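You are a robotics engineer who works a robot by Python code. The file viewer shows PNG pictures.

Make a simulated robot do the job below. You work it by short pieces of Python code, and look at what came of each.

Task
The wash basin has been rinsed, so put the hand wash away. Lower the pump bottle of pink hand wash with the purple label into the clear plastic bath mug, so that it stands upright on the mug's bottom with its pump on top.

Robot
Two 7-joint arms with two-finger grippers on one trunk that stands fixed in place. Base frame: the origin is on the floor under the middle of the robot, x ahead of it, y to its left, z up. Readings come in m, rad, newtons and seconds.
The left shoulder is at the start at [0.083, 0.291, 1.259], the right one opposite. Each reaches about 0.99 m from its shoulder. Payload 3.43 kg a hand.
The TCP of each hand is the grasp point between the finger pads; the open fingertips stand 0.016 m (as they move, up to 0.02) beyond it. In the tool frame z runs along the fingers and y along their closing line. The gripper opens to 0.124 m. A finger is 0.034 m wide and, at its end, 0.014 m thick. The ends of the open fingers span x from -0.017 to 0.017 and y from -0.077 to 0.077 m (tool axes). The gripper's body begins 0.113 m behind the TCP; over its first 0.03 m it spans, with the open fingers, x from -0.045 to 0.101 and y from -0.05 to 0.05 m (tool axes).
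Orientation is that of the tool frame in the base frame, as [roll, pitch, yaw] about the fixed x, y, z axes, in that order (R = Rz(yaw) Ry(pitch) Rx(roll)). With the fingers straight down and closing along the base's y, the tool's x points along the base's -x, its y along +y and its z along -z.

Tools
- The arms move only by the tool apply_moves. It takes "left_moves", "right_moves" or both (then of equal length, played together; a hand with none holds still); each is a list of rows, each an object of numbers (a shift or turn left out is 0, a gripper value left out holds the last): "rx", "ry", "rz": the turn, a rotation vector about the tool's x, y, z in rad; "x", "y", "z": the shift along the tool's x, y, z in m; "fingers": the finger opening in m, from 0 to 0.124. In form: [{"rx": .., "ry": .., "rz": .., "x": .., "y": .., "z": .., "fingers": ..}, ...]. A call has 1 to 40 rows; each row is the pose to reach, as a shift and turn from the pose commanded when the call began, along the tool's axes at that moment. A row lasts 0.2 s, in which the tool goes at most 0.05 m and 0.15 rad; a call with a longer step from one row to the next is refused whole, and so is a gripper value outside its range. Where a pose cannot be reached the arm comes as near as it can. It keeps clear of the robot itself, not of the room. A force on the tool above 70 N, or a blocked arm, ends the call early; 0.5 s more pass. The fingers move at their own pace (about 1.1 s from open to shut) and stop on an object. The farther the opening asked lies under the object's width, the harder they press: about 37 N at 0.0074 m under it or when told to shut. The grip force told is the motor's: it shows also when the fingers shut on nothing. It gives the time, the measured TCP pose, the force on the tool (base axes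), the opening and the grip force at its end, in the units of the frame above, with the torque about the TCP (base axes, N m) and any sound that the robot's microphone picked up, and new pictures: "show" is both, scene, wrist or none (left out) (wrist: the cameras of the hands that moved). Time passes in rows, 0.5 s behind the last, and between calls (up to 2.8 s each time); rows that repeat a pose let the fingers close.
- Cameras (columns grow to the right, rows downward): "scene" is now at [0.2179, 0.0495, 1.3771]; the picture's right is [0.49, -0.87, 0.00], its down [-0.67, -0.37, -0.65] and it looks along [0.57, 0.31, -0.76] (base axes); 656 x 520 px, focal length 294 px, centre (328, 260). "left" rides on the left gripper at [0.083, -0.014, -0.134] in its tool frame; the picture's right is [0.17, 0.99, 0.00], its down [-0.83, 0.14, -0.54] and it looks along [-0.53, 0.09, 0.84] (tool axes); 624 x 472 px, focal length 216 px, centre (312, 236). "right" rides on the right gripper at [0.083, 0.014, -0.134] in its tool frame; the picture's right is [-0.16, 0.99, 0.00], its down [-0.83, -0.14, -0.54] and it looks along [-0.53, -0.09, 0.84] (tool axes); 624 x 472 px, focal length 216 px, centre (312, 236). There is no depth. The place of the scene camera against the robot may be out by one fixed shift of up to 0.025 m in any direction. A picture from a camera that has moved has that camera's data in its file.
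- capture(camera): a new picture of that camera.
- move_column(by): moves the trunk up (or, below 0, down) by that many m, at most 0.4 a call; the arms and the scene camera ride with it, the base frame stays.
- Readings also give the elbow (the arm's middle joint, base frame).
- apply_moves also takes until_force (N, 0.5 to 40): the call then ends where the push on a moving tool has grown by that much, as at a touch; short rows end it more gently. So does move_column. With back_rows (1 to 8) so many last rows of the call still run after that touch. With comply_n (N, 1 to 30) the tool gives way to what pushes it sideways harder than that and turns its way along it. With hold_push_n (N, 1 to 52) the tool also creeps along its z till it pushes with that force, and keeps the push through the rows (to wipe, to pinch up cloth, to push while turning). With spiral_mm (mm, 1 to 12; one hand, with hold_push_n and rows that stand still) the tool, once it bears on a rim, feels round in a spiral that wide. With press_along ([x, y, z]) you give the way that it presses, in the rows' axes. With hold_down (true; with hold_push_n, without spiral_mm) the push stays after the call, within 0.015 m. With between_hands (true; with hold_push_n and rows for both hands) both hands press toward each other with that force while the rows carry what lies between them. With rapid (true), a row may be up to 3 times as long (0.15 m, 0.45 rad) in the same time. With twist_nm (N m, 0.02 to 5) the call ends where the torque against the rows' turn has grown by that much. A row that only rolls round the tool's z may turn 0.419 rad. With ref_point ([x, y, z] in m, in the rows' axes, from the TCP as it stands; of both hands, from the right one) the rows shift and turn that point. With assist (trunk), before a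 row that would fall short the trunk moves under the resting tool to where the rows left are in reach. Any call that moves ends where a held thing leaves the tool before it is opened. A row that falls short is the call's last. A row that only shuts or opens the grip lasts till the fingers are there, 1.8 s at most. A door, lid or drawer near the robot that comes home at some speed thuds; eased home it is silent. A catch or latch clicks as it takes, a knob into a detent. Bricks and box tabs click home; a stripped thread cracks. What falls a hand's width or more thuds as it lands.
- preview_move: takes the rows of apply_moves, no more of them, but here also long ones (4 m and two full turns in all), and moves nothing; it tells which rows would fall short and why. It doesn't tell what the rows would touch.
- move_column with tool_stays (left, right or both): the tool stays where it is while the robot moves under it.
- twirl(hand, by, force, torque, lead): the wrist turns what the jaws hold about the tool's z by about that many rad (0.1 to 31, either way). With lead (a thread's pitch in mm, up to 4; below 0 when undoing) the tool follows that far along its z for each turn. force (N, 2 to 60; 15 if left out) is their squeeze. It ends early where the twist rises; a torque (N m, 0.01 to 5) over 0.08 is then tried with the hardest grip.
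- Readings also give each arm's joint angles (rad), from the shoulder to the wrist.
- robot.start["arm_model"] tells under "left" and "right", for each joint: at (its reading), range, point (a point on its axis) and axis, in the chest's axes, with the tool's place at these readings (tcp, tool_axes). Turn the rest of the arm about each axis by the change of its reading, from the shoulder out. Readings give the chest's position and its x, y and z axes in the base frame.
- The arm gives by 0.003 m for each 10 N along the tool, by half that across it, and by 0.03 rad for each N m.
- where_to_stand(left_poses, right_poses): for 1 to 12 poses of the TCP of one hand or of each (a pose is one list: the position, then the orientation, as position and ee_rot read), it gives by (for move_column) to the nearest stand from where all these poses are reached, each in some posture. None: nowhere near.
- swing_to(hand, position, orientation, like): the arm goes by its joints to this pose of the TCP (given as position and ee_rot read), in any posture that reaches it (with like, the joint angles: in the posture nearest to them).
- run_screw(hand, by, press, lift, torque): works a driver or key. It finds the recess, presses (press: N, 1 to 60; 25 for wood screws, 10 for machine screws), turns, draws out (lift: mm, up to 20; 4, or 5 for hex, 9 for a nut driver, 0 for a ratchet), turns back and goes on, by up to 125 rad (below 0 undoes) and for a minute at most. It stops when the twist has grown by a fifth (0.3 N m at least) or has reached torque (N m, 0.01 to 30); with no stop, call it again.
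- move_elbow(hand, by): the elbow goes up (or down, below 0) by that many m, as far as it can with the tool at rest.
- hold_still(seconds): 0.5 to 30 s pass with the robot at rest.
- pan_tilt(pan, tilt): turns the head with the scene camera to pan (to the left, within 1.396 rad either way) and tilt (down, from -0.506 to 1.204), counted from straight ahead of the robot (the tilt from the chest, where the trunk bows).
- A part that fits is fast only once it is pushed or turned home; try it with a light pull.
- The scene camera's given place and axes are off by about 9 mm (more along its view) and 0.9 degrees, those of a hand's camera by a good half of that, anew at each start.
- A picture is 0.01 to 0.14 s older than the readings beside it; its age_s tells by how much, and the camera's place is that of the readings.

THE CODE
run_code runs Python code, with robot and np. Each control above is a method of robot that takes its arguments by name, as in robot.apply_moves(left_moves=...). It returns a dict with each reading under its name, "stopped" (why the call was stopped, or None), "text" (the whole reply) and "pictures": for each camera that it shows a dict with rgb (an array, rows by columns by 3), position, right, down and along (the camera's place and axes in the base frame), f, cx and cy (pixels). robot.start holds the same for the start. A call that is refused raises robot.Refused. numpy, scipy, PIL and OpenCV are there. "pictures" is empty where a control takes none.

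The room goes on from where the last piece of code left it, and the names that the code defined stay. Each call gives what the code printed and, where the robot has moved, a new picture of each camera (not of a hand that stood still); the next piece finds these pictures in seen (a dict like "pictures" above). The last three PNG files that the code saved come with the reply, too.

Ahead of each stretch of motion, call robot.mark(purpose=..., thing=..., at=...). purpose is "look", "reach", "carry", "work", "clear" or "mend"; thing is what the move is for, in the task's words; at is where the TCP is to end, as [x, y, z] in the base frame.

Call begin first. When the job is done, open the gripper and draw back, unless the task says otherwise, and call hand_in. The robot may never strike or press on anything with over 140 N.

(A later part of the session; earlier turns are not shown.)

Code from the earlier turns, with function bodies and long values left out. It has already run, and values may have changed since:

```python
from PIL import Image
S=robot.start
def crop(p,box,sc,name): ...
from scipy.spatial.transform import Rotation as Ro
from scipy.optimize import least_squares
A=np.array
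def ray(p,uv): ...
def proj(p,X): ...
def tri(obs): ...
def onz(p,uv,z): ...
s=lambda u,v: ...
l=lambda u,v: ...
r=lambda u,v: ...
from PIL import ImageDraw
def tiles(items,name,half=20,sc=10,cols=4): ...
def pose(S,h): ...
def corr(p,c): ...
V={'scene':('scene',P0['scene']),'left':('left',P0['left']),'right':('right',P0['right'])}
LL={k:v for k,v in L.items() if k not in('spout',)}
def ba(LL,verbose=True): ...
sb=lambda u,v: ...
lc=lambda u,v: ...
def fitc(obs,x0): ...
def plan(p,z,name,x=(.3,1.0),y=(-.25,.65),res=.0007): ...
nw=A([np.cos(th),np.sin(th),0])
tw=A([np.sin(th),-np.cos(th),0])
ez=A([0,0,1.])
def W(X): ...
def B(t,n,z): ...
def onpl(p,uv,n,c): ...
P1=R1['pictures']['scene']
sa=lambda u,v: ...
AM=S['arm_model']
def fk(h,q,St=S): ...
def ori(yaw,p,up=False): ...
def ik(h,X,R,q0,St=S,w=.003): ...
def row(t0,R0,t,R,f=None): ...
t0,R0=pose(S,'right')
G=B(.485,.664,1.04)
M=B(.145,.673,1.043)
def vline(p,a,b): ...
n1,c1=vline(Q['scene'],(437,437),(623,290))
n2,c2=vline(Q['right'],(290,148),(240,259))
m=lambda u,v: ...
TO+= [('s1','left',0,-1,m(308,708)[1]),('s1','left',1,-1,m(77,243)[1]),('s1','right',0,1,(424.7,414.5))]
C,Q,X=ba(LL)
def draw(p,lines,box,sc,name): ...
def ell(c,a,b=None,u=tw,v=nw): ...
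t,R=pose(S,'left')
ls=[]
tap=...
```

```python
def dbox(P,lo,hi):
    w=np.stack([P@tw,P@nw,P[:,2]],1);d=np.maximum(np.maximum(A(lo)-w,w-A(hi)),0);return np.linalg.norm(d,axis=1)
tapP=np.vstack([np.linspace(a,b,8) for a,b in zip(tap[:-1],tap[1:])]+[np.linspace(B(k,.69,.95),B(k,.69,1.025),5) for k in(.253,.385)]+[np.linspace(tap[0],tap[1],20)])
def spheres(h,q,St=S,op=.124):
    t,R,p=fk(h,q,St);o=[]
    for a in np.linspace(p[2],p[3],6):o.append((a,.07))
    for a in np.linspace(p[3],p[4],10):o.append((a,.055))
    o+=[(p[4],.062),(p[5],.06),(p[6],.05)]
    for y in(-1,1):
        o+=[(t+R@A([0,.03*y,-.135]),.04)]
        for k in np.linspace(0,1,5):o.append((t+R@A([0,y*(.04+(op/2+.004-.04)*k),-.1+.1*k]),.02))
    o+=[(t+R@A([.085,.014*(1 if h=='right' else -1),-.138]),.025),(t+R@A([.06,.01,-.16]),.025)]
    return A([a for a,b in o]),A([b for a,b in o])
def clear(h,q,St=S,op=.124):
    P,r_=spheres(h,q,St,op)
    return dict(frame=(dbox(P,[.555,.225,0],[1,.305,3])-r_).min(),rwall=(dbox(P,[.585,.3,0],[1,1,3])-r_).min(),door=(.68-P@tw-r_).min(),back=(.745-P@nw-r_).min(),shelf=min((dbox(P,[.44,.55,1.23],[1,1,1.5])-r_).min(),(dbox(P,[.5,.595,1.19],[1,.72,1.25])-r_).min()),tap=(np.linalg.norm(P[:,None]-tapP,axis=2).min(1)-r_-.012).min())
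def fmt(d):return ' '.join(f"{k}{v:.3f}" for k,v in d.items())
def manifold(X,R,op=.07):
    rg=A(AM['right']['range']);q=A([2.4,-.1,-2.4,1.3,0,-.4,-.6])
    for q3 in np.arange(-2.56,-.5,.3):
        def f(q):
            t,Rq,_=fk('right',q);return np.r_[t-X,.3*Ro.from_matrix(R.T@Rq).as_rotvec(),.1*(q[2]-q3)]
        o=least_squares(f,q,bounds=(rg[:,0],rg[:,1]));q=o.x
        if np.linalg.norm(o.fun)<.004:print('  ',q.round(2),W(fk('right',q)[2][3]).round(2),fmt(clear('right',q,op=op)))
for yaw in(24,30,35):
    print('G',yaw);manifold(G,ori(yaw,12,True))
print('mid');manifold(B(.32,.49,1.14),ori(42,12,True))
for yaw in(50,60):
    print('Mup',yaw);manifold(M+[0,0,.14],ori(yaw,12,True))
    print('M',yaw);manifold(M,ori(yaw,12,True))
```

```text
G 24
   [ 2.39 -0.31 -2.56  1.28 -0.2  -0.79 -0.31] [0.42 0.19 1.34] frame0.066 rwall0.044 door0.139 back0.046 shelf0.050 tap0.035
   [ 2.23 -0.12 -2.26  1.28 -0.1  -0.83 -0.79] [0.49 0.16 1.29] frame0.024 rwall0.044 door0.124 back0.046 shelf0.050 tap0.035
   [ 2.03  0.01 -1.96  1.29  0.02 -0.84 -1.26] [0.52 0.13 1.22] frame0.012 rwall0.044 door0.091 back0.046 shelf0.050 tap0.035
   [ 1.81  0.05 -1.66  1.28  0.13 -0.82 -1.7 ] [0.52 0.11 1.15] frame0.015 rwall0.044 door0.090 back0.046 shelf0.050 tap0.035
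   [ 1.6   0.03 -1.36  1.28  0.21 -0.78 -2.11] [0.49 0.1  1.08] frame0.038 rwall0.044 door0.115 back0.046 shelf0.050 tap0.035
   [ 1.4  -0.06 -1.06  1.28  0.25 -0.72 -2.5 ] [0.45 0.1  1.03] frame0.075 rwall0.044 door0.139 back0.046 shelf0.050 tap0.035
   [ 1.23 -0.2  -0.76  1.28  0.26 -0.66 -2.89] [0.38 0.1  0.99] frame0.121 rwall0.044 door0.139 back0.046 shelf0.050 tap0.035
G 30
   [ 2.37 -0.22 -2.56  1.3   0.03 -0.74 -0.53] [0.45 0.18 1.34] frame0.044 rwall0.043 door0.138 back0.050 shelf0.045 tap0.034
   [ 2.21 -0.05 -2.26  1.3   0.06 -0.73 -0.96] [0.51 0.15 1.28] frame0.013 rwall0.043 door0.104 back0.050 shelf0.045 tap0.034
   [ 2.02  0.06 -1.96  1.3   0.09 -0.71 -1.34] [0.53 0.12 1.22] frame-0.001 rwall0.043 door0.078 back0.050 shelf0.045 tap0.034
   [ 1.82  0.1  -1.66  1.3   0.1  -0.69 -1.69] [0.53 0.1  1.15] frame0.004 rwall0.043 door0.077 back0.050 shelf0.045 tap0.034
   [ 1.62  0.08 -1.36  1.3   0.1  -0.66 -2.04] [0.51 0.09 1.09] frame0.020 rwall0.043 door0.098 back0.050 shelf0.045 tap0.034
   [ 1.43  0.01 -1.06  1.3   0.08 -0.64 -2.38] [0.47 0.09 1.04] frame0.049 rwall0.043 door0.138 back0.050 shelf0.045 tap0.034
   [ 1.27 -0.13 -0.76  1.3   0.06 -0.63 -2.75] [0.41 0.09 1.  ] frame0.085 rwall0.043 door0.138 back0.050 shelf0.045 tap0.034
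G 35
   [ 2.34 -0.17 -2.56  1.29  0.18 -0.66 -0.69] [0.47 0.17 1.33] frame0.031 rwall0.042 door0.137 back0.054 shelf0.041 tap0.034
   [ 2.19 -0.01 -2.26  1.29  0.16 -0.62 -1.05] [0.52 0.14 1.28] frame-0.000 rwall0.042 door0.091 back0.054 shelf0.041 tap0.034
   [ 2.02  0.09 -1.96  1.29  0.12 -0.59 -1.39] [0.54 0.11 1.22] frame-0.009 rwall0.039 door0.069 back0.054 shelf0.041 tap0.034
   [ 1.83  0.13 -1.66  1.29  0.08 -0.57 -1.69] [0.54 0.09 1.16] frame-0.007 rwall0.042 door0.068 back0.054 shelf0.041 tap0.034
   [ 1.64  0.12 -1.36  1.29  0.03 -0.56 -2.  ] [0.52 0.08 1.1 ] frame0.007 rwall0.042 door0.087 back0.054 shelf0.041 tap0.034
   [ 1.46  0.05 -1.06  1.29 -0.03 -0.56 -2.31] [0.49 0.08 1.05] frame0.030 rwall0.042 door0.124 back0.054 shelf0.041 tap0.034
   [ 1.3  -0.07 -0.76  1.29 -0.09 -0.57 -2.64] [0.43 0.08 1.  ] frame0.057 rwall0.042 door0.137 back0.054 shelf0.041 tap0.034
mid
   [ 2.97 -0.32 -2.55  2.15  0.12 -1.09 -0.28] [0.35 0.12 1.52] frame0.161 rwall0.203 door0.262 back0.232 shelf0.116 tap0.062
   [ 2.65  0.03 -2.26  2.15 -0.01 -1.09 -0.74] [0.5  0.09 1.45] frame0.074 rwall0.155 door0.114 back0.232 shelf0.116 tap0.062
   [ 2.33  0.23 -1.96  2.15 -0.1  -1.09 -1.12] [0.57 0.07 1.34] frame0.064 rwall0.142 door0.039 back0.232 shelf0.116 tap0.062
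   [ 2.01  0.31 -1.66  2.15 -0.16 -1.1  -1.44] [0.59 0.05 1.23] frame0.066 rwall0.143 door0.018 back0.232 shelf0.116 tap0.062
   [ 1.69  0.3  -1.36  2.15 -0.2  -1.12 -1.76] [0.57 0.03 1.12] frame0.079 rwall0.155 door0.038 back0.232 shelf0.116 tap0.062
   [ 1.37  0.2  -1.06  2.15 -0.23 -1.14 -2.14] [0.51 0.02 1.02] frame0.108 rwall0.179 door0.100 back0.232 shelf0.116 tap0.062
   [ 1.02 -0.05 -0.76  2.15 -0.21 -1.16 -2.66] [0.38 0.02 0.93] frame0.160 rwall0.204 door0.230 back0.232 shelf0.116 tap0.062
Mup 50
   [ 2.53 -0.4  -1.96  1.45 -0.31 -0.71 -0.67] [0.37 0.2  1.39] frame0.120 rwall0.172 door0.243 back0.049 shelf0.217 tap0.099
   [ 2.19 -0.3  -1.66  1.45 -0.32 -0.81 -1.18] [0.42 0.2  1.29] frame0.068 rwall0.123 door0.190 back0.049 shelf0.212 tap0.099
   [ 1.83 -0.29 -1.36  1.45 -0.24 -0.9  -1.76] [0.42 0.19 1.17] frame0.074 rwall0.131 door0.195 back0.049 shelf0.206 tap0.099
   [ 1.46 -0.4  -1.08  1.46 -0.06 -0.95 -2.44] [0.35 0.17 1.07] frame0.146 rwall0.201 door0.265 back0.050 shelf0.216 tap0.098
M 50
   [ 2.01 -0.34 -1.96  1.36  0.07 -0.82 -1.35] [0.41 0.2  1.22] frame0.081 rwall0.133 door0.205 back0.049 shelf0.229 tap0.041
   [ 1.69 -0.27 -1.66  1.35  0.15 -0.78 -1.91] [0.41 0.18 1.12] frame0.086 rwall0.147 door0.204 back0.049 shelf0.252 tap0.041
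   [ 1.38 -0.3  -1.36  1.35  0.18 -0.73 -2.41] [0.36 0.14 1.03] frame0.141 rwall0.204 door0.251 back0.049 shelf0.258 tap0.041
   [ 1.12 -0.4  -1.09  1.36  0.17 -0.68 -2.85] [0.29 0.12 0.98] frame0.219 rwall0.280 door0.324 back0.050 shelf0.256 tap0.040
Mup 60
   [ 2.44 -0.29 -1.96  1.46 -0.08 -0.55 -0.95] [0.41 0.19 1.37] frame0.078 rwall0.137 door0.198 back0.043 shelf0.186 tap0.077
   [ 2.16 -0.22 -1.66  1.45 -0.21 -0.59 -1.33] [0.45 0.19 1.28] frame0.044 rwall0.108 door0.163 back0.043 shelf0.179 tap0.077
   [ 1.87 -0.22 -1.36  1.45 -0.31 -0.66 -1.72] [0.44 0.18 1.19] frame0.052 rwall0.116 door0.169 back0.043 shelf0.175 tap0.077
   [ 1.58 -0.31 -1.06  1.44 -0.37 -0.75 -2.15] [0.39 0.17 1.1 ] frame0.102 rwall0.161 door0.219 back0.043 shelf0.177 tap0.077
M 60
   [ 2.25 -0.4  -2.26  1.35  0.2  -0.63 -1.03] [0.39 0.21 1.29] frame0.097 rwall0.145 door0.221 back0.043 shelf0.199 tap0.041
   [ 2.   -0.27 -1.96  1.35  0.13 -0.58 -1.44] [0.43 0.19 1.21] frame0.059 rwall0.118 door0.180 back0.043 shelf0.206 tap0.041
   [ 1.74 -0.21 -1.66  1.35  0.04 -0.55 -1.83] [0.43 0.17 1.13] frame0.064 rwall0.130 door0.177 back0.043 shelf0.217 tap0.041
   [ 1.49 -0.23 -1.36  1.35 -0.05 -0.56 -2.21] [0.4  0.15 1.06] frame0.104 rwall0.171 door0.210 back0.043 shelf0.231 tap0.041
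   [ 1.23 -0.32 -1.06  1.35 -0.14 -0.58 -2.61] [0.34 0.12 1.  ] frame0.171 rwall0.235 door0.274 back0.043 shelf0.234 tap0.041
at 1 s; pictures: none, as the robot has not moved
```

```python
from scipy.spatial.transform import Slerp
RG=ori(25,12,True);G=B(.484,.664,1.041);PRE=G-.115*RG[:,2]
qs=A(S['right_joint angles']);qp,e=ik('right',PRE,RG,A([2.6,-.2,-2.45,1.7,-.2,-1,-.5]));print(qp.round(2),e,PRE,fmt(clear('right',qp)))
tl,Rl=pose(S,'left');ql=A(S['left_joint angles'])
qMu,_=ik('right',M+[0,0,.14],ori(56,12,True),A([2.4,-.3,-1.9,1.45,-.1,-.6,-.9]));qM,_=ik('right',M,ori(56,12,True),qMu)
def armarm(qa,qb):
    Pa,ra=spheres('left',qa);Pb,rb=spheres('right',qb,op=.06);return (np.linalg.norm(Pa[:,None]-Pb,axis=2)-ra[:,None]-rb).min()
for tgt,yw in[((-.05,.56,1.14),-15),((-.07,.57,1.13),-20),((-.05,.58,1.13),-25),((-.07,.55,1.10),-15)]:
    Rt=Ro.from_euler('z',yw,degrees=True).as_matrix()@Rl;q,e=ik('left',B(*tgt),Rt,ql)
    cam=dict(Q['left']);D=Rt@Rl.T
    cam['position']=B(*tgt)+D@(cam['position']-tl)
    for k in('right','down','along'):cam[k]=D@cam[k]
    print(tgt,q.round(2),round(e,4),W(fk('left',q)[2][3]),fmt(clear('left',q)),round(armarm(q,qMu),3),round(armarm(q,qM),3),proj(cam,A([M,M-[0,0,.14],M+[0,0,.14],G])).round(0).tolist())
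    print(robot.preview_move(left_moves=[row(tl,Rl,B(*tgt),Rt)])['text'])
def smooth(n):
    u=np.linspace(0,1,n+1)[1:];return .35*u+.65*(3*u**2-2*u**3)
N=28;U=smooth(N);sl=Slerp([0,1],Ro.from_matrix([R0,RG]))
path=[(t0+(PRE-t0)*u,sl(u).as_matrix()) for u in U]
q=qs
for t,R in path[::2]:
    q,e=ik('right',t,R,q);print(W(t),q.round(2),round(e,3),fmt(clear('right',q)),round(armarm(ql,q),3))
print(robot.preview_move(right_moves=[row(t0,R0,t,R) for t,R in path])['text'])
```

```text
[ 2.49 -0.1  -2.38  1.77 -0.28 -1.08 -0.4 ] 2.2608806643630585e-05 [0.7074658  0.09388793 1.06490984] frame0.043 rwall0.060 door0.132 back0.142 shelf0.096 tap0.033
(-0.05, 0.56, 1.14) [ 0.42  2.07  0.55  2.38 -1.46  0.64  2.32] 0.0001 [-0.3379  0.5377  1.4547] frame0.586 rwall0.575 door0.670 back0.107 shelf0.430 tap0.313 0.105 0.114 [[297.0, 316.0], [301.0, 262.0], [289.0, 422.0], [207.0, 386.0]]
every row is in reach
(-0.07, 0.57, 1.13) [ 0.52  2.04  0.41  2.38 -1.47  0.6   2.17] 0.0001 [-0.355   0.5307  1.4461] frame0.609 rwall0.595 door0.690 back0.095 shelf0.450 tap0.330 0.124 0.133 [[297.0, 326.0], [301.0, 270.0], [289.0, 437.0], [219.0, 397.0]]
every row is in reach
(-0.05, 0.58, 1.13) [ 0.4   2.07  0.5   2.33 -1.45  0.59  2.09] 0.0001 [-0.3351  0.5419  1.4515] frame0.594 rwall0.575 door0.670 back0.083 shelf0.430 tap0.312 0.107 0.118 [[310.0, 318.0], [310.0, 263.0], [308.0, 431.0], [238.0, 397.0]]
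every row is in reach
(-0.07, 0.55, 1.1) [ 0.45  1.97  0.47  2.48 -1.47  0.55  2.36] 0.0001 [-0.3565  0.5456  1.421 ] frame0.602 rwall0.595 door0.690 back0.117 shelf0.450 tap0.328 0.116 0.124 [[293.0, 347.0], [298.0, 282.0], [282.0, 479.0], [200.0, 411.0]]
every row is in reach
[0.3983 0.3266 1.1353] [ 2.93  0.08 -2.12  1.75 -0.92  0.74 -2.98] 0.0 frame0.092 rwall0.122 door0.151 back0.350 shelf0.171 tap0.174 0.251
[0.4003 0.3368 1.1322] [ 2.89  0.13 -2.1   1.75 -0.89  0.71 -2.9 ] 0.0 frame0.076 rwall0.105 door0.130 back0.336 shelf0.163 tap0.162 0.247
[0.403  0.3507 1.128 ] [ 2.83  0.2  -2.06  1.74 -0.86  0.66 -2.78] 0.0 frame0.054 rwall0.084 door0.103 back0.318 shelf0.154 tap0.148 0.243
[0.4063 0.3677 1.1229] [ 2.75  0.28 -2.02  1.75 -0.81  0.58 -2.64] 0.0 frame0.032 rwall0.062 door0.073 back0.298 shelf0.137 tap0.134 0.241
[0.4101 0.3869 1.117 ] [ 2.67  0.36 -1.98  1.78 -0.74  0.47 -2.48] 0.0 frame0.013 rwall0.044 door0.044 back0.278 shelf0.119 tap0.125 0.242
[0.4142 0.4079 1.1107] [ 2.58  0.44 -1.93  1.82 -0.65  0.33 -2.32] 0.0 frame-0.006 rwall0.033 door0.020 back0.260 shelf0.103 tap0.122 0.246
[0.4185 0.4299 1.104 ] [ 2.48  0.5  -1.89  1.87 -0.56  0.15 -2.16] 0.0 frame-0.018 rwall0.032 door0.001 back0.244 shelf0.095 tap0.126 0.252
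[0.4228 0.4522 1.0973] [ 2.38  0.53 -1.86  1.91 -0.46 -0.05 -2.01] 0.0 frame-0.019 rwall0.041 door-0.011 back0.231 shelf0.093 tap0.134 0.239
[0.4271 0.4741 1.0906] [ 2.27  0.53 -1.84  1.94 -0.36 -0.28 -1.89] 0.0 frame-0.012 rwall0.057 door-0.016 back0.221 shelf0.096 tap0.116 0.229
[0.4312 0.4951 1.0843] [ 2.17  0.5  -1.82  1.94 -0.26 -0.5  -1.79] 0.0 frame0.001 rwall0.064 door-0.015 back0.213 shelf0.095 tap0.084 0.223
[0.435  0.5144 1.0784] [ 2.08  0.45 -1.8   1.93 -0.15 -0.7  -1.73] 0.0 frame0.015 rwall0.067 door-0.008 back0.206 shelf0.099 tap0.057 0.221
[0.4383 0.5313 1.0733] [ 2.01  0.39 -1.79  1.89 -0.03 -0.86 -1.69] 0.0 frame0.021 rwall0.062 door0.004 back0.187 shelf0.105 tap0.039 0.212
[0.441  0.5452 1.0691] [ 1.96  0.32 -1.79  1.84  0.08 -0.99 -1.67] 0.0 frame0.025 rwall0.060 door0.018 back0.164 shelf0.102 tap0.032 0.195
[0.443  0.5555 1.066 ] [ 1.93  0.27 -1.8   1.79  0.17 -1.07 -1.64] 0.0 frame0.027 rwall0.060 door0.030 back0.148 shelf0.097 tap0.033 0.183
every row is in reach
at 1 s; pictures: scene
```

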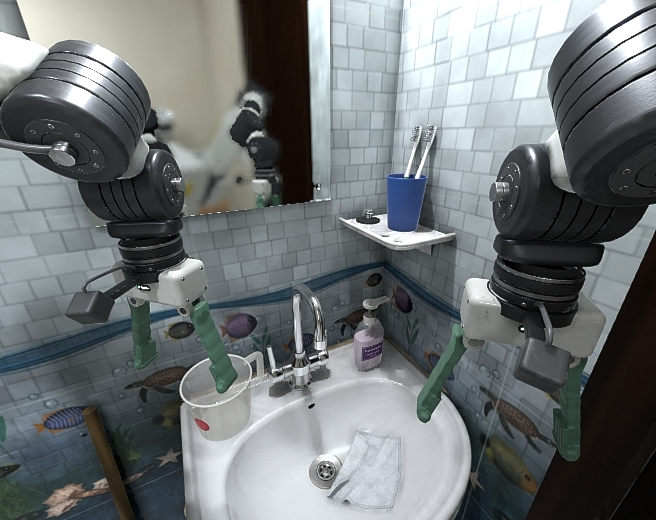

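```python
PRE=G-.125*RG[:,2]
qp,e=ik('right',PRE,RG,A([2.65,-.3,-2.5,1.75,-.3,-1,-.1]));print(qp.round(2),e,PRE)
q2=qs
for u in np.linspace(0,1,13):
    q=qs+(qp-qs)*u;t,R,p=fk('right',q);q2,_=ik('right',t,R,q2)
    print(W(t),W(p[3]),fmt(clear('right',q)),round(armarm(ql,q),3),q2.round(2),round(clear('right',q2)['frame'],3))
```

```text
[ 2.61 -0.25 -2.5   1.81 -0.39 -1.07 -0.07] 1.4768783692876363e-05 [0.69860077 0.0897541  1.06698896]
[0.3971 0.3242 1.138 ] [0.4503 0.0371 1.5398] frame0.092 rwall0.124 door0.160 back0.353 shelf0.170 tap0.177 0.251 [ 2.96  0.05 -2.14  1.75 -0.9   0.76 -3.  ] 0.092
[0.4133 0.3519 1.1161] [0.4496 0.0495 1.5315] frame0.087 rwall0.117 door0.160 back0.317 shelf0.152 tap0.148 0.248 [ 2.9   0.04 -2.13  1.75 -0.91  0.59 -2.78] 0.087
[0.4272 0.3793 1.0974] [0.4487 0.0615 1.5229] frame0.086 rwall0.116 door0.161 back0.284 shelf0.132 tap0.130 0.229 [ 2.85  0.03 -2.12  1.75 -0.92  0.43 -2.55] 0.086
[0.4387 0.4059 1.0818] [0.4474 0.0731 1.5139] frame0.094 rwall0.117 door0.163 back0.256 shelf0.116 tap0.124 0.203 [ 2.79  0.02 -2.12  1.75 -0.92  0.26 -2.33] 0.086
[0.4477 0.4315 1.0694] [0.4459 0.0844 1.5046] frame0.097 rwall0.114 door0.164 back0.233 shelf0.105 tap0.127 0.185 [ 2.74  0.02 -2.11  1.75 -0.91  0.09 -2.1 ] 0.079
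[0.454  0.4555 1.06  ] [0.444  0.0954 1.495 ] frame0.095 rwall0.095 door0.166 back0.216 shelf0.099 tap0.116 0.175 [ 2.68  0.02 -2.1   1.75 -0.9  -0.07 -1.88] 0.07
[0.4579 0.4776 1.0535] [0.4419 0.106  1.4851] frame0.094 rwall0.080 door0.168 back0.204 shelf0.098 tap0.096 0.173 [ 2.62  0.02 -2.09  1.76 -0.89 -0.24 -1.66] 0.063
[0.4594 0.4974 1.0498] [0.4394 0.1162 1.4749] frame0.089 rwall0.068 door0.163 back0.197 shelf0.096 tap0.085 0.177 [ 2.56  0.03 -2.08  1.76 -0.87 -0.41 -1.46] 0.055
[0.4587 0.5146 1.0488] [0.4366 0.126  1.4645] frame0.084 rwall0.060 door0.155 back0.194 shelf0.091 tap0.084 0.185 [ 2.5   0.04 -2.06  1.76 -0.84 -0.58 -1.27] 0.047
[0.4562 0.5286 1.0503] [0.4335 0.1353 1.4539] frame0.081 rwall0.056 door0.151 back0.194 shelf0.083 tap0.088 0.196 [ 2.42  0.06 -2.03  1.77 -0.78 -0.74 -1.11] 0.039
[0.452  0.5394 1.054 ] [0.4301 0.1443 1.4432] frame0.079 rwall0.055 door0.150 back0.176 shelf0.082 tap0.066 0.192 [ 2.35  0.09 -2.02  1.78 -0.66 -0.9  -1.01] 0.032
[0.4466 0.5465 1.0596] [0.4263 0.1528 1.4323] frame0.078 rwall0.057 door0.152 back0.160 shelf0.089 tap0.046 0.185 [ 2.3   0.12 -2.05  1.8  -0.44 -1.04 -0.94] 0.029
[0.4402 0.5499 1.067 ] [0.4222 0.161  1.4213] frame0.077 rwall0.063 door0.158 back0.151 shelf0.104 tap0.030 0.179 [ 2.31  0.09 -2.17  1.81 -0.12 -1.13 -0.86] 0.03
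at 1 s; pictures: none, as the robot has not moved
```

```python
robot.mark(purpose="reach",thing="pump bottle of pink hand wash",at=G.round(4).tolist())
S2=robot.swing_to(hand='right',position=PRE.tolist(),orientation=Ro.from_matrix(RG).as_euler('xyz').tolist(),like=qp.tolist())
print(S2['text'])
```

```text
Traceback (most recent call last):
  File "code14", line 3, in <module>
    S2=robot.swing_to(hand='right',position=PRE.tolist(),orientation=Ro.from_matrix(RG).as_euler('xyz').tolist(),like=qp.tolist())
Refused: it found no way there; nothing moved
at 1 s; pictures: scene
```

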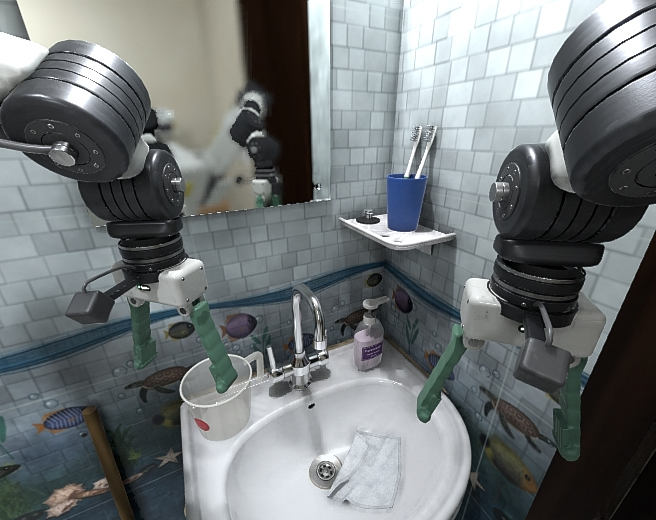

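```python
def worst(X,R,q,op=.07):
    rg=A(AM['right']['range']);w=[];q=np.clip(q,rg[:,0]+1e-3,rg[:,1]-1e-3)
    for q3 in np.arange(-2.4,-1.4,.15):
        def f(q):
            t,Rq,_=fk('right',q);return np.r_[t-X,.3*Ro.from_matrix(R.T@Rq).as_rotvec(),.1*(q[2]-q3)]
        o=least_squares(f,q,bounds=(rg[:,0],rg[:,1]));q=o.x
        if np.linalg.norm(o.fun)<.004:w.append((round(q[0],1),round(clear('right',q,op=op)['frame'],3)))
    return [(float(a),float(b)) for a,b in w]
qp,e=ik('right',PRE,RG,A([2.65,-.3,-2.5,1.75,-.3,-1,-.1]))
N=32;U=smooth(N);e0=t0-fk('right',qs)[0]
path=[(fk('right',qs+(qp-qs)*u)[0]+e0*(1-u),Ro.from_matrix(fk('right',qs+(qp-qs)*u)[1]).as_matrix()) for u in U]
for u,(t,R) in list(zip(U,path))[3::4]:print(round(u,2),worst(t,R,qs+(qp-qs)*u))
print(max(Ro.from_matrix(a[1].T@b[1]).magnitude() for a,b in zip(path,path[1:])))
TL=B(-.05,.565,1.14);RL=Ro.from_euler('z',-30,degrees=True).as_matrix()@Rl;sll=Slerp([0,1],Ro.from_matrix([Rl,RL]))
lrows=[row(tl,Rl,tl+(TL-tl)*u,sll(min(u,1)).as_matrix()) for u in U]
rrows=[row(t0,R0,t,R,.124-.054*u) for u,(t,R) in zip(U,path)]
print(robot.preview_move(right_moves=rrows,left_moves=lrows)['text'])
rg=A(AM['left']['range']);q=ql
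for q3 in np.arange(.1,1.6,.2):
    def f(q):
        t,Rq,_=fk('left',q);return np.r_[t-TL,.3*Ro.from_matrix(RL.T@Rq).as_rotvec(),.1*(q[2]-q3)]
    o=least_squares(f,q,bounds=(rg[:,0],rg[:,1]));q=o.x
    print(q.round(2),round(np.linalg.norm(o.fun),3),W(fk('left',q)[2][3]),round(clear('left',q)['back'],3))
```

```text
0.07 [(3.0, 0.095), (2.9, 0.095), (2.8, 0.083), (2.7, 0.068), (2.6, 0.058)]
0.19 [(2.9, 0.098), (2.8, 0.089), (2.7, 0.073), (2.6, 0.058), (2.5, 0.046)]
0.34 [(2.9, 0.109), (2.8, 0.096), (2.7, 0.076), (2.6, 0.06), (2.5, 0.046), (2.4, 0.035)]
0.5 [(2.8, 0.109), (2.7, 0.084), (2.6, 0.063), (2.5, 0.047), (2.4, 0.035), (2.3, 0.027), (2.2, 0.021)]
0.66 [(2.7, 0.09), (2.6, 0.066), (2.5, 0.051), (2.4, 0.037), (2.3, 0.028), (2.2, 0.023), (2.1, 0.019)]
0.81 [(2.7, 0.073), (2.5, 0.051), (2.4, 0.041), (2.3, 0.029), (2.2, 0.023), (2.1, 0.02), (1.9, 0.021)]
0.93 [(2.6, 0.059), (2.5, 0.042), (2.3, 0.031), (2.2, 0.024), (2.1, 0.025), (1.9, 0.027), (1.7, 0.036)]
1.0 [(2.5, 0.049), (2.4, 0.037), (2.2, 0.026), (2.1, 0.027), (1.9, 0.032), (1.8, 0.043), (1.6, 0.056)]
0.128022433837254
every row is in reach
[ 0.6   2.39  0.1   2.37 -1.    0.66  2.06] 0.0 [-0.315   0.461   1.5462] 0.096
[ 0.54  2.21  0.3   2.37 -1.25  0.65  2.05] 0.0 [-0.3334  0.5028  1.4994] 0.096
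[ 0.44  2.09  0.5   2.36 -1.43  0.63  2.04] 0.0 [-0.3374  0.5331  1.4613] 0.096
[ 0.37  2.07  0.6   2.37 -1.47  0.63  2.07] 0.012 [-0.3301  0.5434  1.4542] 0.099
[ 0.31  2.08  0.66  2.38 -1.47  0.62  2.11] 0.029 [-0.3219  0.5491  1.4538] 0.103
[ 0.26  2.08  0.73  2.4  -1.47  0.62  2.16] 0.045 [-0.3146  0.5546  1.4524] 0.109
[ 0.21  2.08  0.79  2.42 -1.47  0.61  2.21] 0.062 [-0.3081  0.5599  1.45  ] 0.115
[ 0.17  2.07  0.86  2.45 -1.47  0.61  2.26] 0.078 [-0.3025  0.565   1.4469] 0.11
at 1 s; pictures: scene
```

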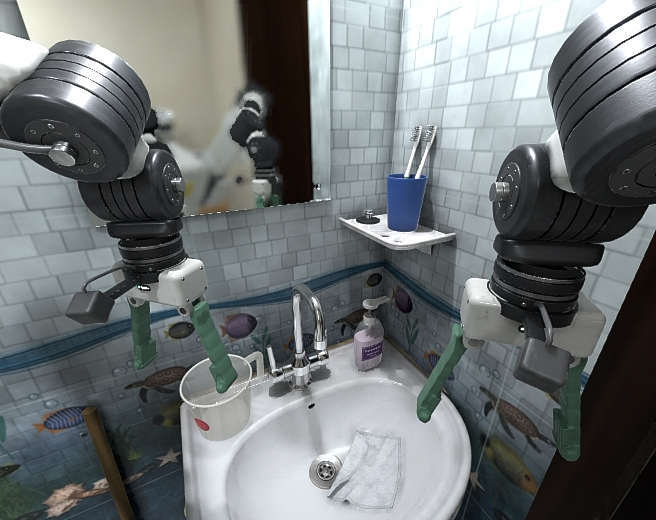

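```python
for c,uvs in dict(left=[(624,472),(624,300),(624,100),(570,8)],s1=[(0,0),(0,130),(0,260),(0,520)],scene=[(0,0),(0,300)]).items():
    for uv in uvs:print(c,uv,W(onpl(Q[c],uv,nw,.754)))
print(W(A(S['left_elbow'])))
```

```text
left (624, 472) [0.0243 0.754  1.2353]
left (624, 300) [-0.0535  0.754   1.1538]
left (624, 100) [-0.2659  0.754   0.9311]
left (570, 8) [-0.604   0.754   0.4589]
s1 (0, 0) [0.0091 0.754  1.5609]
s1 (0, 130) [-0.0351  0.754   1.4273]
s1 (0, 260) [-0.0894  0.754   1.2631]
s1 (0, 520) [-0.2464  0.754   0.7885]
scene (0, 0) [-0.145   0.754   1.3137]
scene (0, 300) [-0.5081  0.754   0.8217]
[-0.1795  0.5537  1.5141]
at 1 s; pictures: none, as the robot has not moved
```

```python
robot.mark(purpose="look",thing="room beside the bath mug for the left arm",at=list(S['left_position']))
R2=robot.pan_tilt(pan=1.2,tilt=0.3)
P2=R2['pictures']['scene'];crop(P2,(0,0,656,520),2,'a.png')
p=corr(P2,C['scene']);print(proj(p,A([B(-.34,.53,1.46),B(-.34,.754,1.46),B(-.45,.754,1.46),B(-.45,.53,1.46)]))*2)
```

```text
[[373.68869257 313.58190706]
 [549.38285264 323.6673447 ]
 [466.55243338 325.85624039]
 [271.89240714 317.6275027 ]]
at 3 s; pictures: scene, a.png
```

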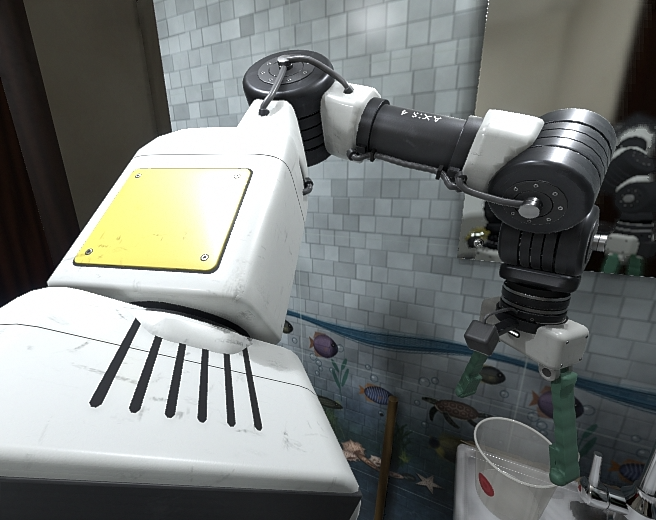

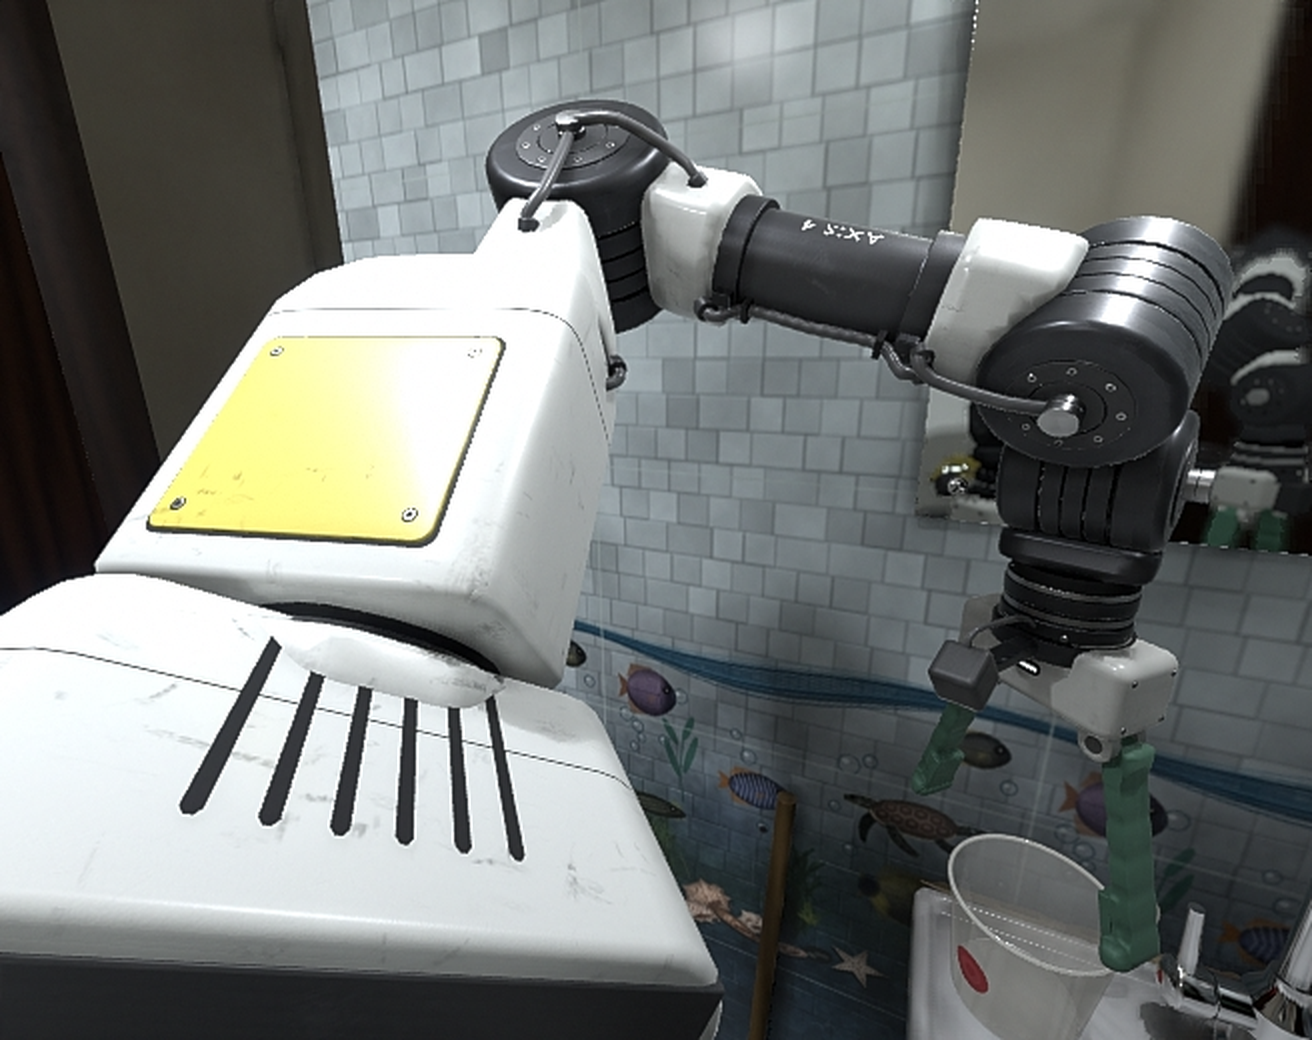

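```python
robot.mark(purpose="look",thing="pump bottle and bath mug",at=list(S['right_position']))
R3=robot.pan_tilt(pan=0.45,tilt=0.65)
P3=R3['pictures']['scene']
robot.mark(purpose="reach",thing="pump bottle of pink hand wash",at=G.round(4).tolist())
S2=robot.apply_moves(right_moves=rrows,left_moves=lrows,show='both')
print(S2['text']);print(fmt(clear('right',S2['right_joint angles'],S2,.07)))
crop(S2['pictures']['right'],(180,60,440,330),5,'a.png')
crop(S2['pictures']['left'],(180,200,400,440),5,'b.png')
```

```text
time: 11.3
left_position: [0.3557, 0.4411, 1.1397]
left_ee_rot: [3.139, -0.003, 2.619]
left_force: [0.5, 0.8, 0.0]
left_torque: [0.03, -0.01, 0.01]
left_grip_width: 0.1241
left_gripper_force: 0.1
left_joint angles: [0.548, 2.232, 0.284, 2.372, -1.227, 0.646, 2.054]
left_elbow: [0.1104, 0.5892, 1.5053]
right_position: [0.699, 0.0899, 1.0659]
right_ee_rot: [3.138, -1.358, 0.435]
right_force: [-0.2, -0.2, 0.3]
right_torque: [-0.03, 0.04, 0.02]
right_grip_width: 0.07
right_gripper_force: 0.0
right_joint angles: [2.238, 0.141, -2.093, 1.813, -0.073, -1.136, -1.014]
right_elbow: [0.469, -0.3178, 1.298]
left joints allow a turn about the tool's z of: [5.061, -0.873]
right joints allow a turn about the tool's z of: [4.363, -0.698]
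trunk travel left (down, up): [-0.416, 0.175]
chest position: [0.066, 0.0001, 1.2704]
chest axes: [[0.8668, 0.0, -0.4987], [0.0, 1.0, 0.0001], [0.4987, -0.0001, 0.8668]]
head pan, tilt: [0.449, 0.649]
frame0.027 rwall0.089 door0.054 back0.160 shelf0.102 tap0.053
at 11 s; pictures: scene, right, left, a.png, b.png
```

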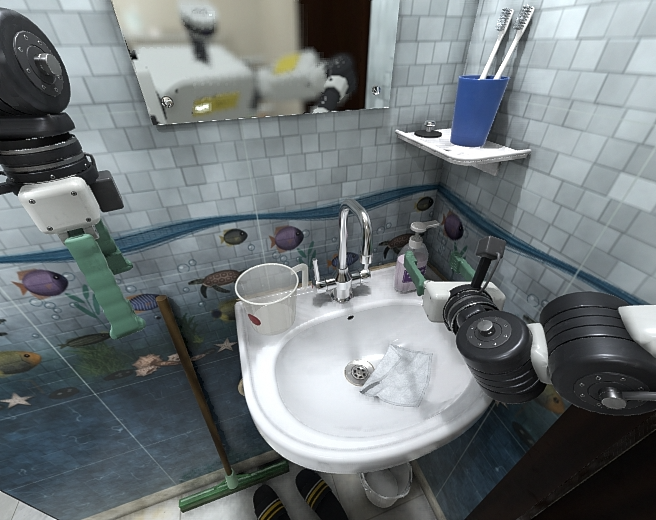

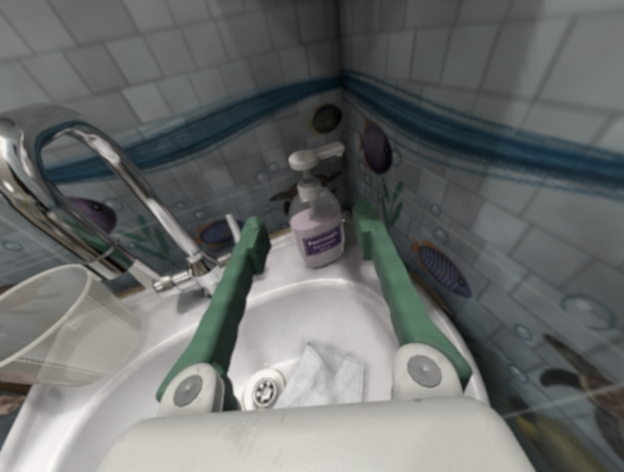

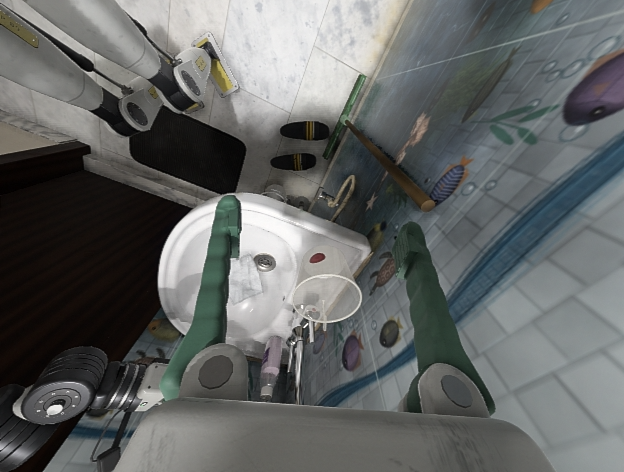

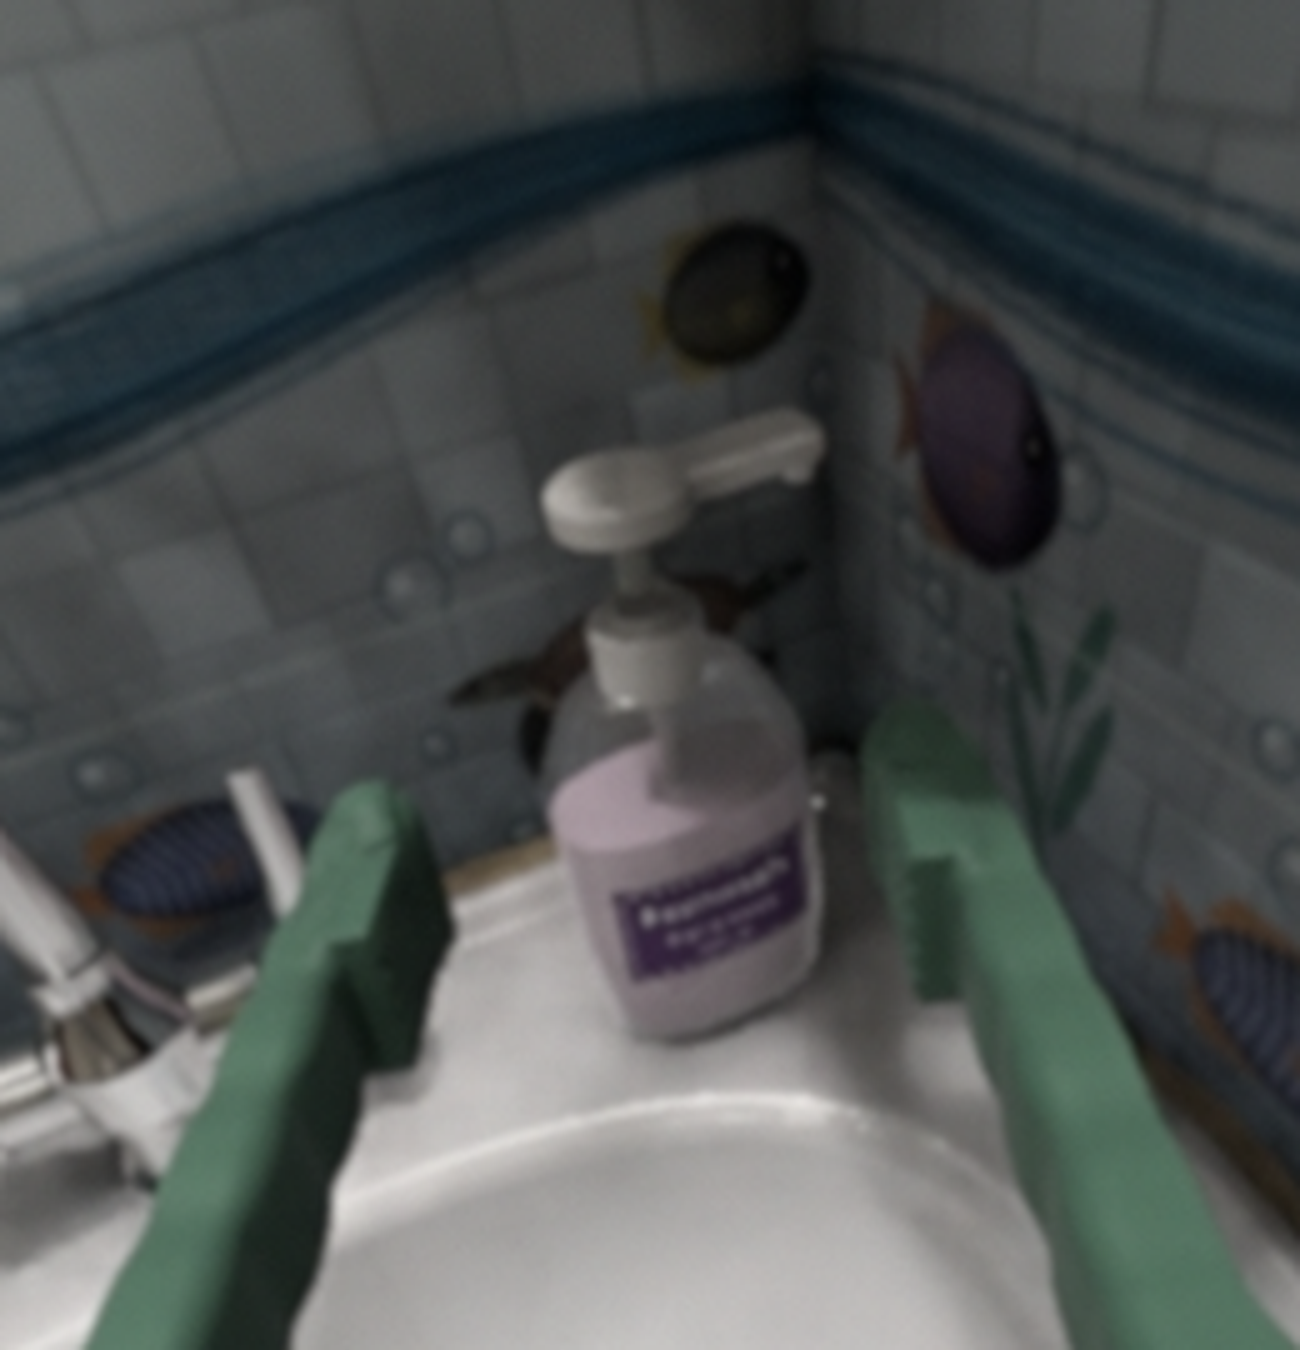

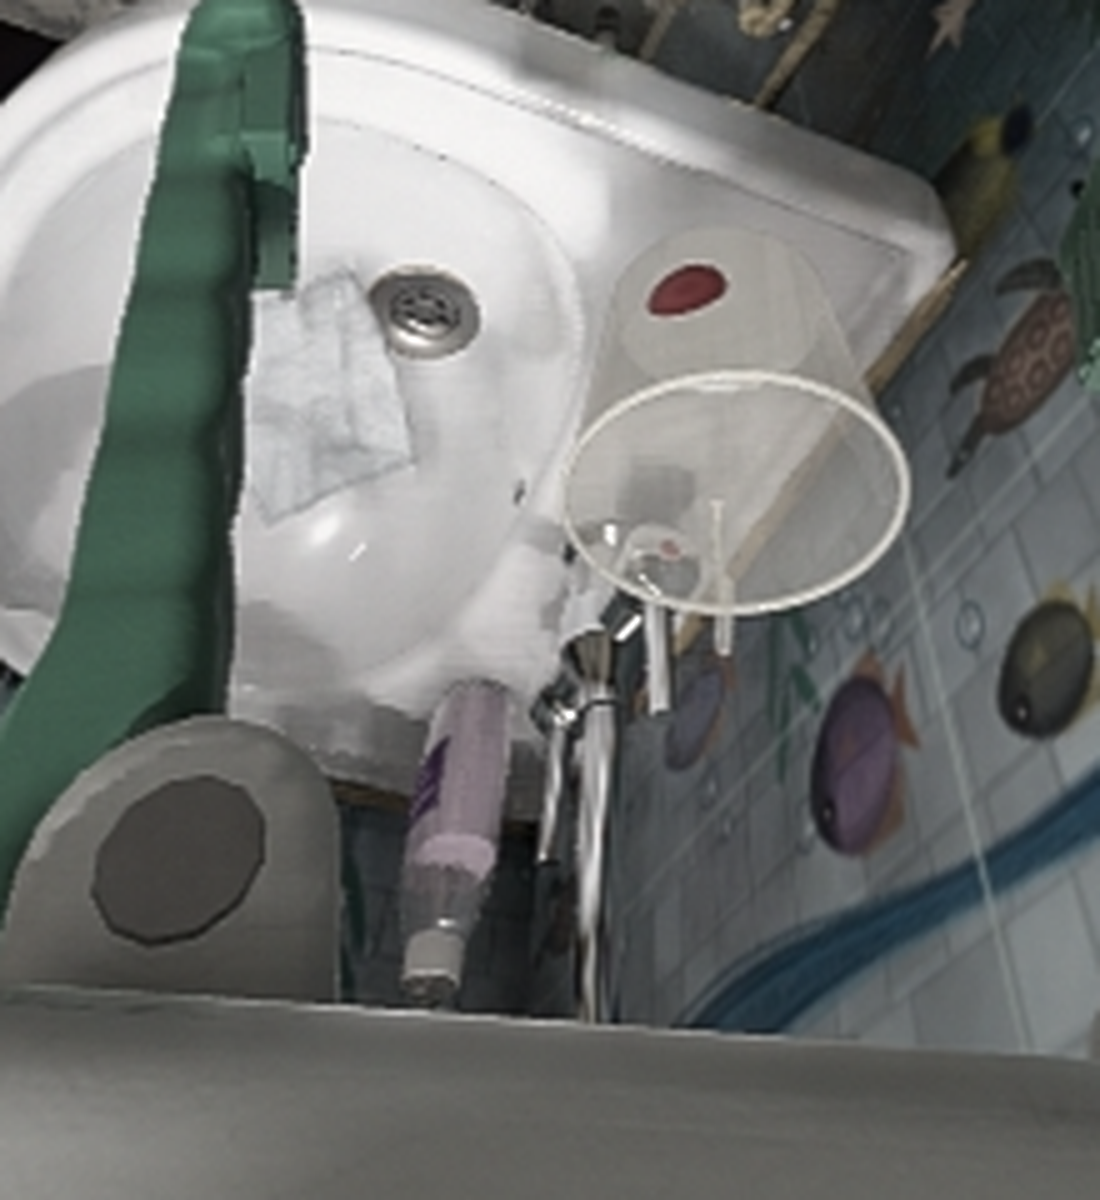

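```python
V['l2']=('left',S2['pictures']['left']);V['r2']=('right',S2['pictures']['right']);V['s2']=('scene',S2['pictures']['scene']);V['sL']=('scene',P2)
l2=lambda u,v:('l2',(180+u/5,200+v/5));r2=lambda u,v:('r2',(180+u/5,60+v/5))
for k,o in dict(drain=[l2(423,311),('r2',(264.5,391.5))],overflow=[l2(520,491)],lever=[l2(660,708),('sL',(598.3,455.7))],pfish=[l2(826,813)],dfish=[l2(1022,713)],red=[l2(687,290),('sL',(486.7,484.3))],star=[l2(948,18),('sL',(427.3,483.7))],c1=[l2(268,524),('r2',(365,363))],collar=[l2(433,960),r2(646,643)]).items():LL[k]+=o
LL['c4']=[l2(412,463),('r2',(309,342)),s(790,809)]
LL['rlever']=[l2(546,858),r2(245,775),r(830,944)]
LL['f3']=[r2(782,262),s(963,351)];LL['f4']=[r2(1033,447),('scene',(470+100/5,50+494/5))]
C,Q,X=ba(LL)
it=[];nm=[]
for k in['drain','overflow','lever','pfish','dfish','red','star','collar','f3','f4','c1','c4']:
    it.append((Q['s2'],proj(Q['s2'],X[k])))
t,R=pose(S2,'right')
for y in(-1,1):it.append((Q['s2'],proj(Q['s2'],t+R@A([.0095,y*.042,.012]))))
t,R=pose(S2,'left')
for y in(-1,1):it.append((Q['s2'],proj(Q['s2'],t+R@A([.0095,y*.0695,.009]))))
tiles(it,'a.png',half=12,sc=14)
it=[(Q[c],uv) for k in['pfish','dfish','f3','f4','c1','c4','drain'] for c,uv in LL[k]]
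tiles(it,'b.png',half=9,sc=14,cols=6)
```

```text
{'scene': [-0.0139, 0.0093, 0.0081, 0.0179, -0.0253, -0.0001], 'left': [-0.0073, -0.0011, 0.0028, 0.001, -0.0033, -0.0035], 'right': [0.0011, -0.0019, 0.0, 0.0034, 0.0033, 0.0004]} [[ 0.0064  0.0696  0.0111]
 [ 0.0089  0.0383 -0.1003]] 56.08157230826901
drain [0.6143 0.1866 0.7713] [[1.7, -0.3], [-0.0, 0.1], [1.2, -0.2], [-0.0, 1.4], [0.4, 0.2], [0.2, -0.0]]
overflow [0.6709 0.2365 0.8773] [[0.4, 0.2], [0.2, -0.2], [0.6, 0.1], [0.5, 0.5], [0.4, 0.4]]
lever [0.6597 0.3188 1.0252] [[0.1, -0.3], [-1.2, -1.5], [-0.4, 0.2], [0.2, 0.9], [0.1, 2.0], [-1.9, -2.2]]
pfish [0.6875 0.3746 1.058 ] [[-0.5, -1.7], [-0.2, -0.0], [0.5, 0.9], [0.2, -0.1]]
dfish [0.6062 0.4555 1.082 ] [[0.2, -0.5], [-0.6, -0.3], [-0.7, -0.2], [0.3, -0.1]]
star [0.5355 0.5196 0.7718] [[1.1, 0.2], [-1.7, -0.5], [-0.6, 0.2], [0.5, -0.1], [0.4, -1.7]]
c1 [0.6969 0.046  0.8219] [[-0.2, 0.5], [-0.6, -0.9], [-0.3, 0.4], [-0.2, -0.1], [-0.5, -0.7]]
c2 [0.5699 0.0471 0.809 ] [[-0.3, 0.1], [-0.1, 0.1], [-0.1, 0.1]]
c3 [0.5672 0.1645 0.7743] [[-0.3, 0.4], [-0.2, 0.3], [0.1, 0.1]]
red [0.5196 0.3818 0.9493] [[1.2, 0.6], [-0.7, 0.1], [-0.0, 0.2], [0.1, 0.5], [-2.9, -0.7]]
mop [0.4195 0.5819 0.0979] [[1.2, -0.1], [0.8, -0.4]]
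star2 [ 0.7008 -0.1101  0.7549] [[0.1, 0.1], [0.2, 0.0]]
collar [0.8097 0.1438 1.0297] [[-0.1, -0.3], [0.2, 0.7], [0.5, 0.9], [0.0, 0.4], [-0.0, 0.4]]
c4 [0.7008 0.1401 0.7985] [[0.3, -0.3], [-0.0, 0.2], [0.4, -0.5]]
rlever [0.749  0.2299 1.0228] [[-0.1, -0.0], [0.1, -0.1], [0.1, -0.2]]
f3 [0.9365 0.1454 1.0776] [[0.1, -0.2], [-0.2, 0.2]]
f4 [0.8773 0.0633 1.051 ] [[0.0, -0.1], [-0.0, 0.1]]
[[-0.3, -1.1], [0.7, -0.6], [0.1, 0.1], [2.6, 3.8], [1.6, -0.5], [0.9, 0.6], [-1.1, 0.7], [-0.5, -0.4], [0.2, 0.4], [-0.4, -0.4], [-1.2, -0.3], [0.2, -0.6], [-0.4, 0.7], [0.3, -0.4], [-0.0, 0.3], [-1.0, -1.8], [-1.4, -1.1], [0.8, 2.6]]
at 11 s; pictures: a.png, b.png
```

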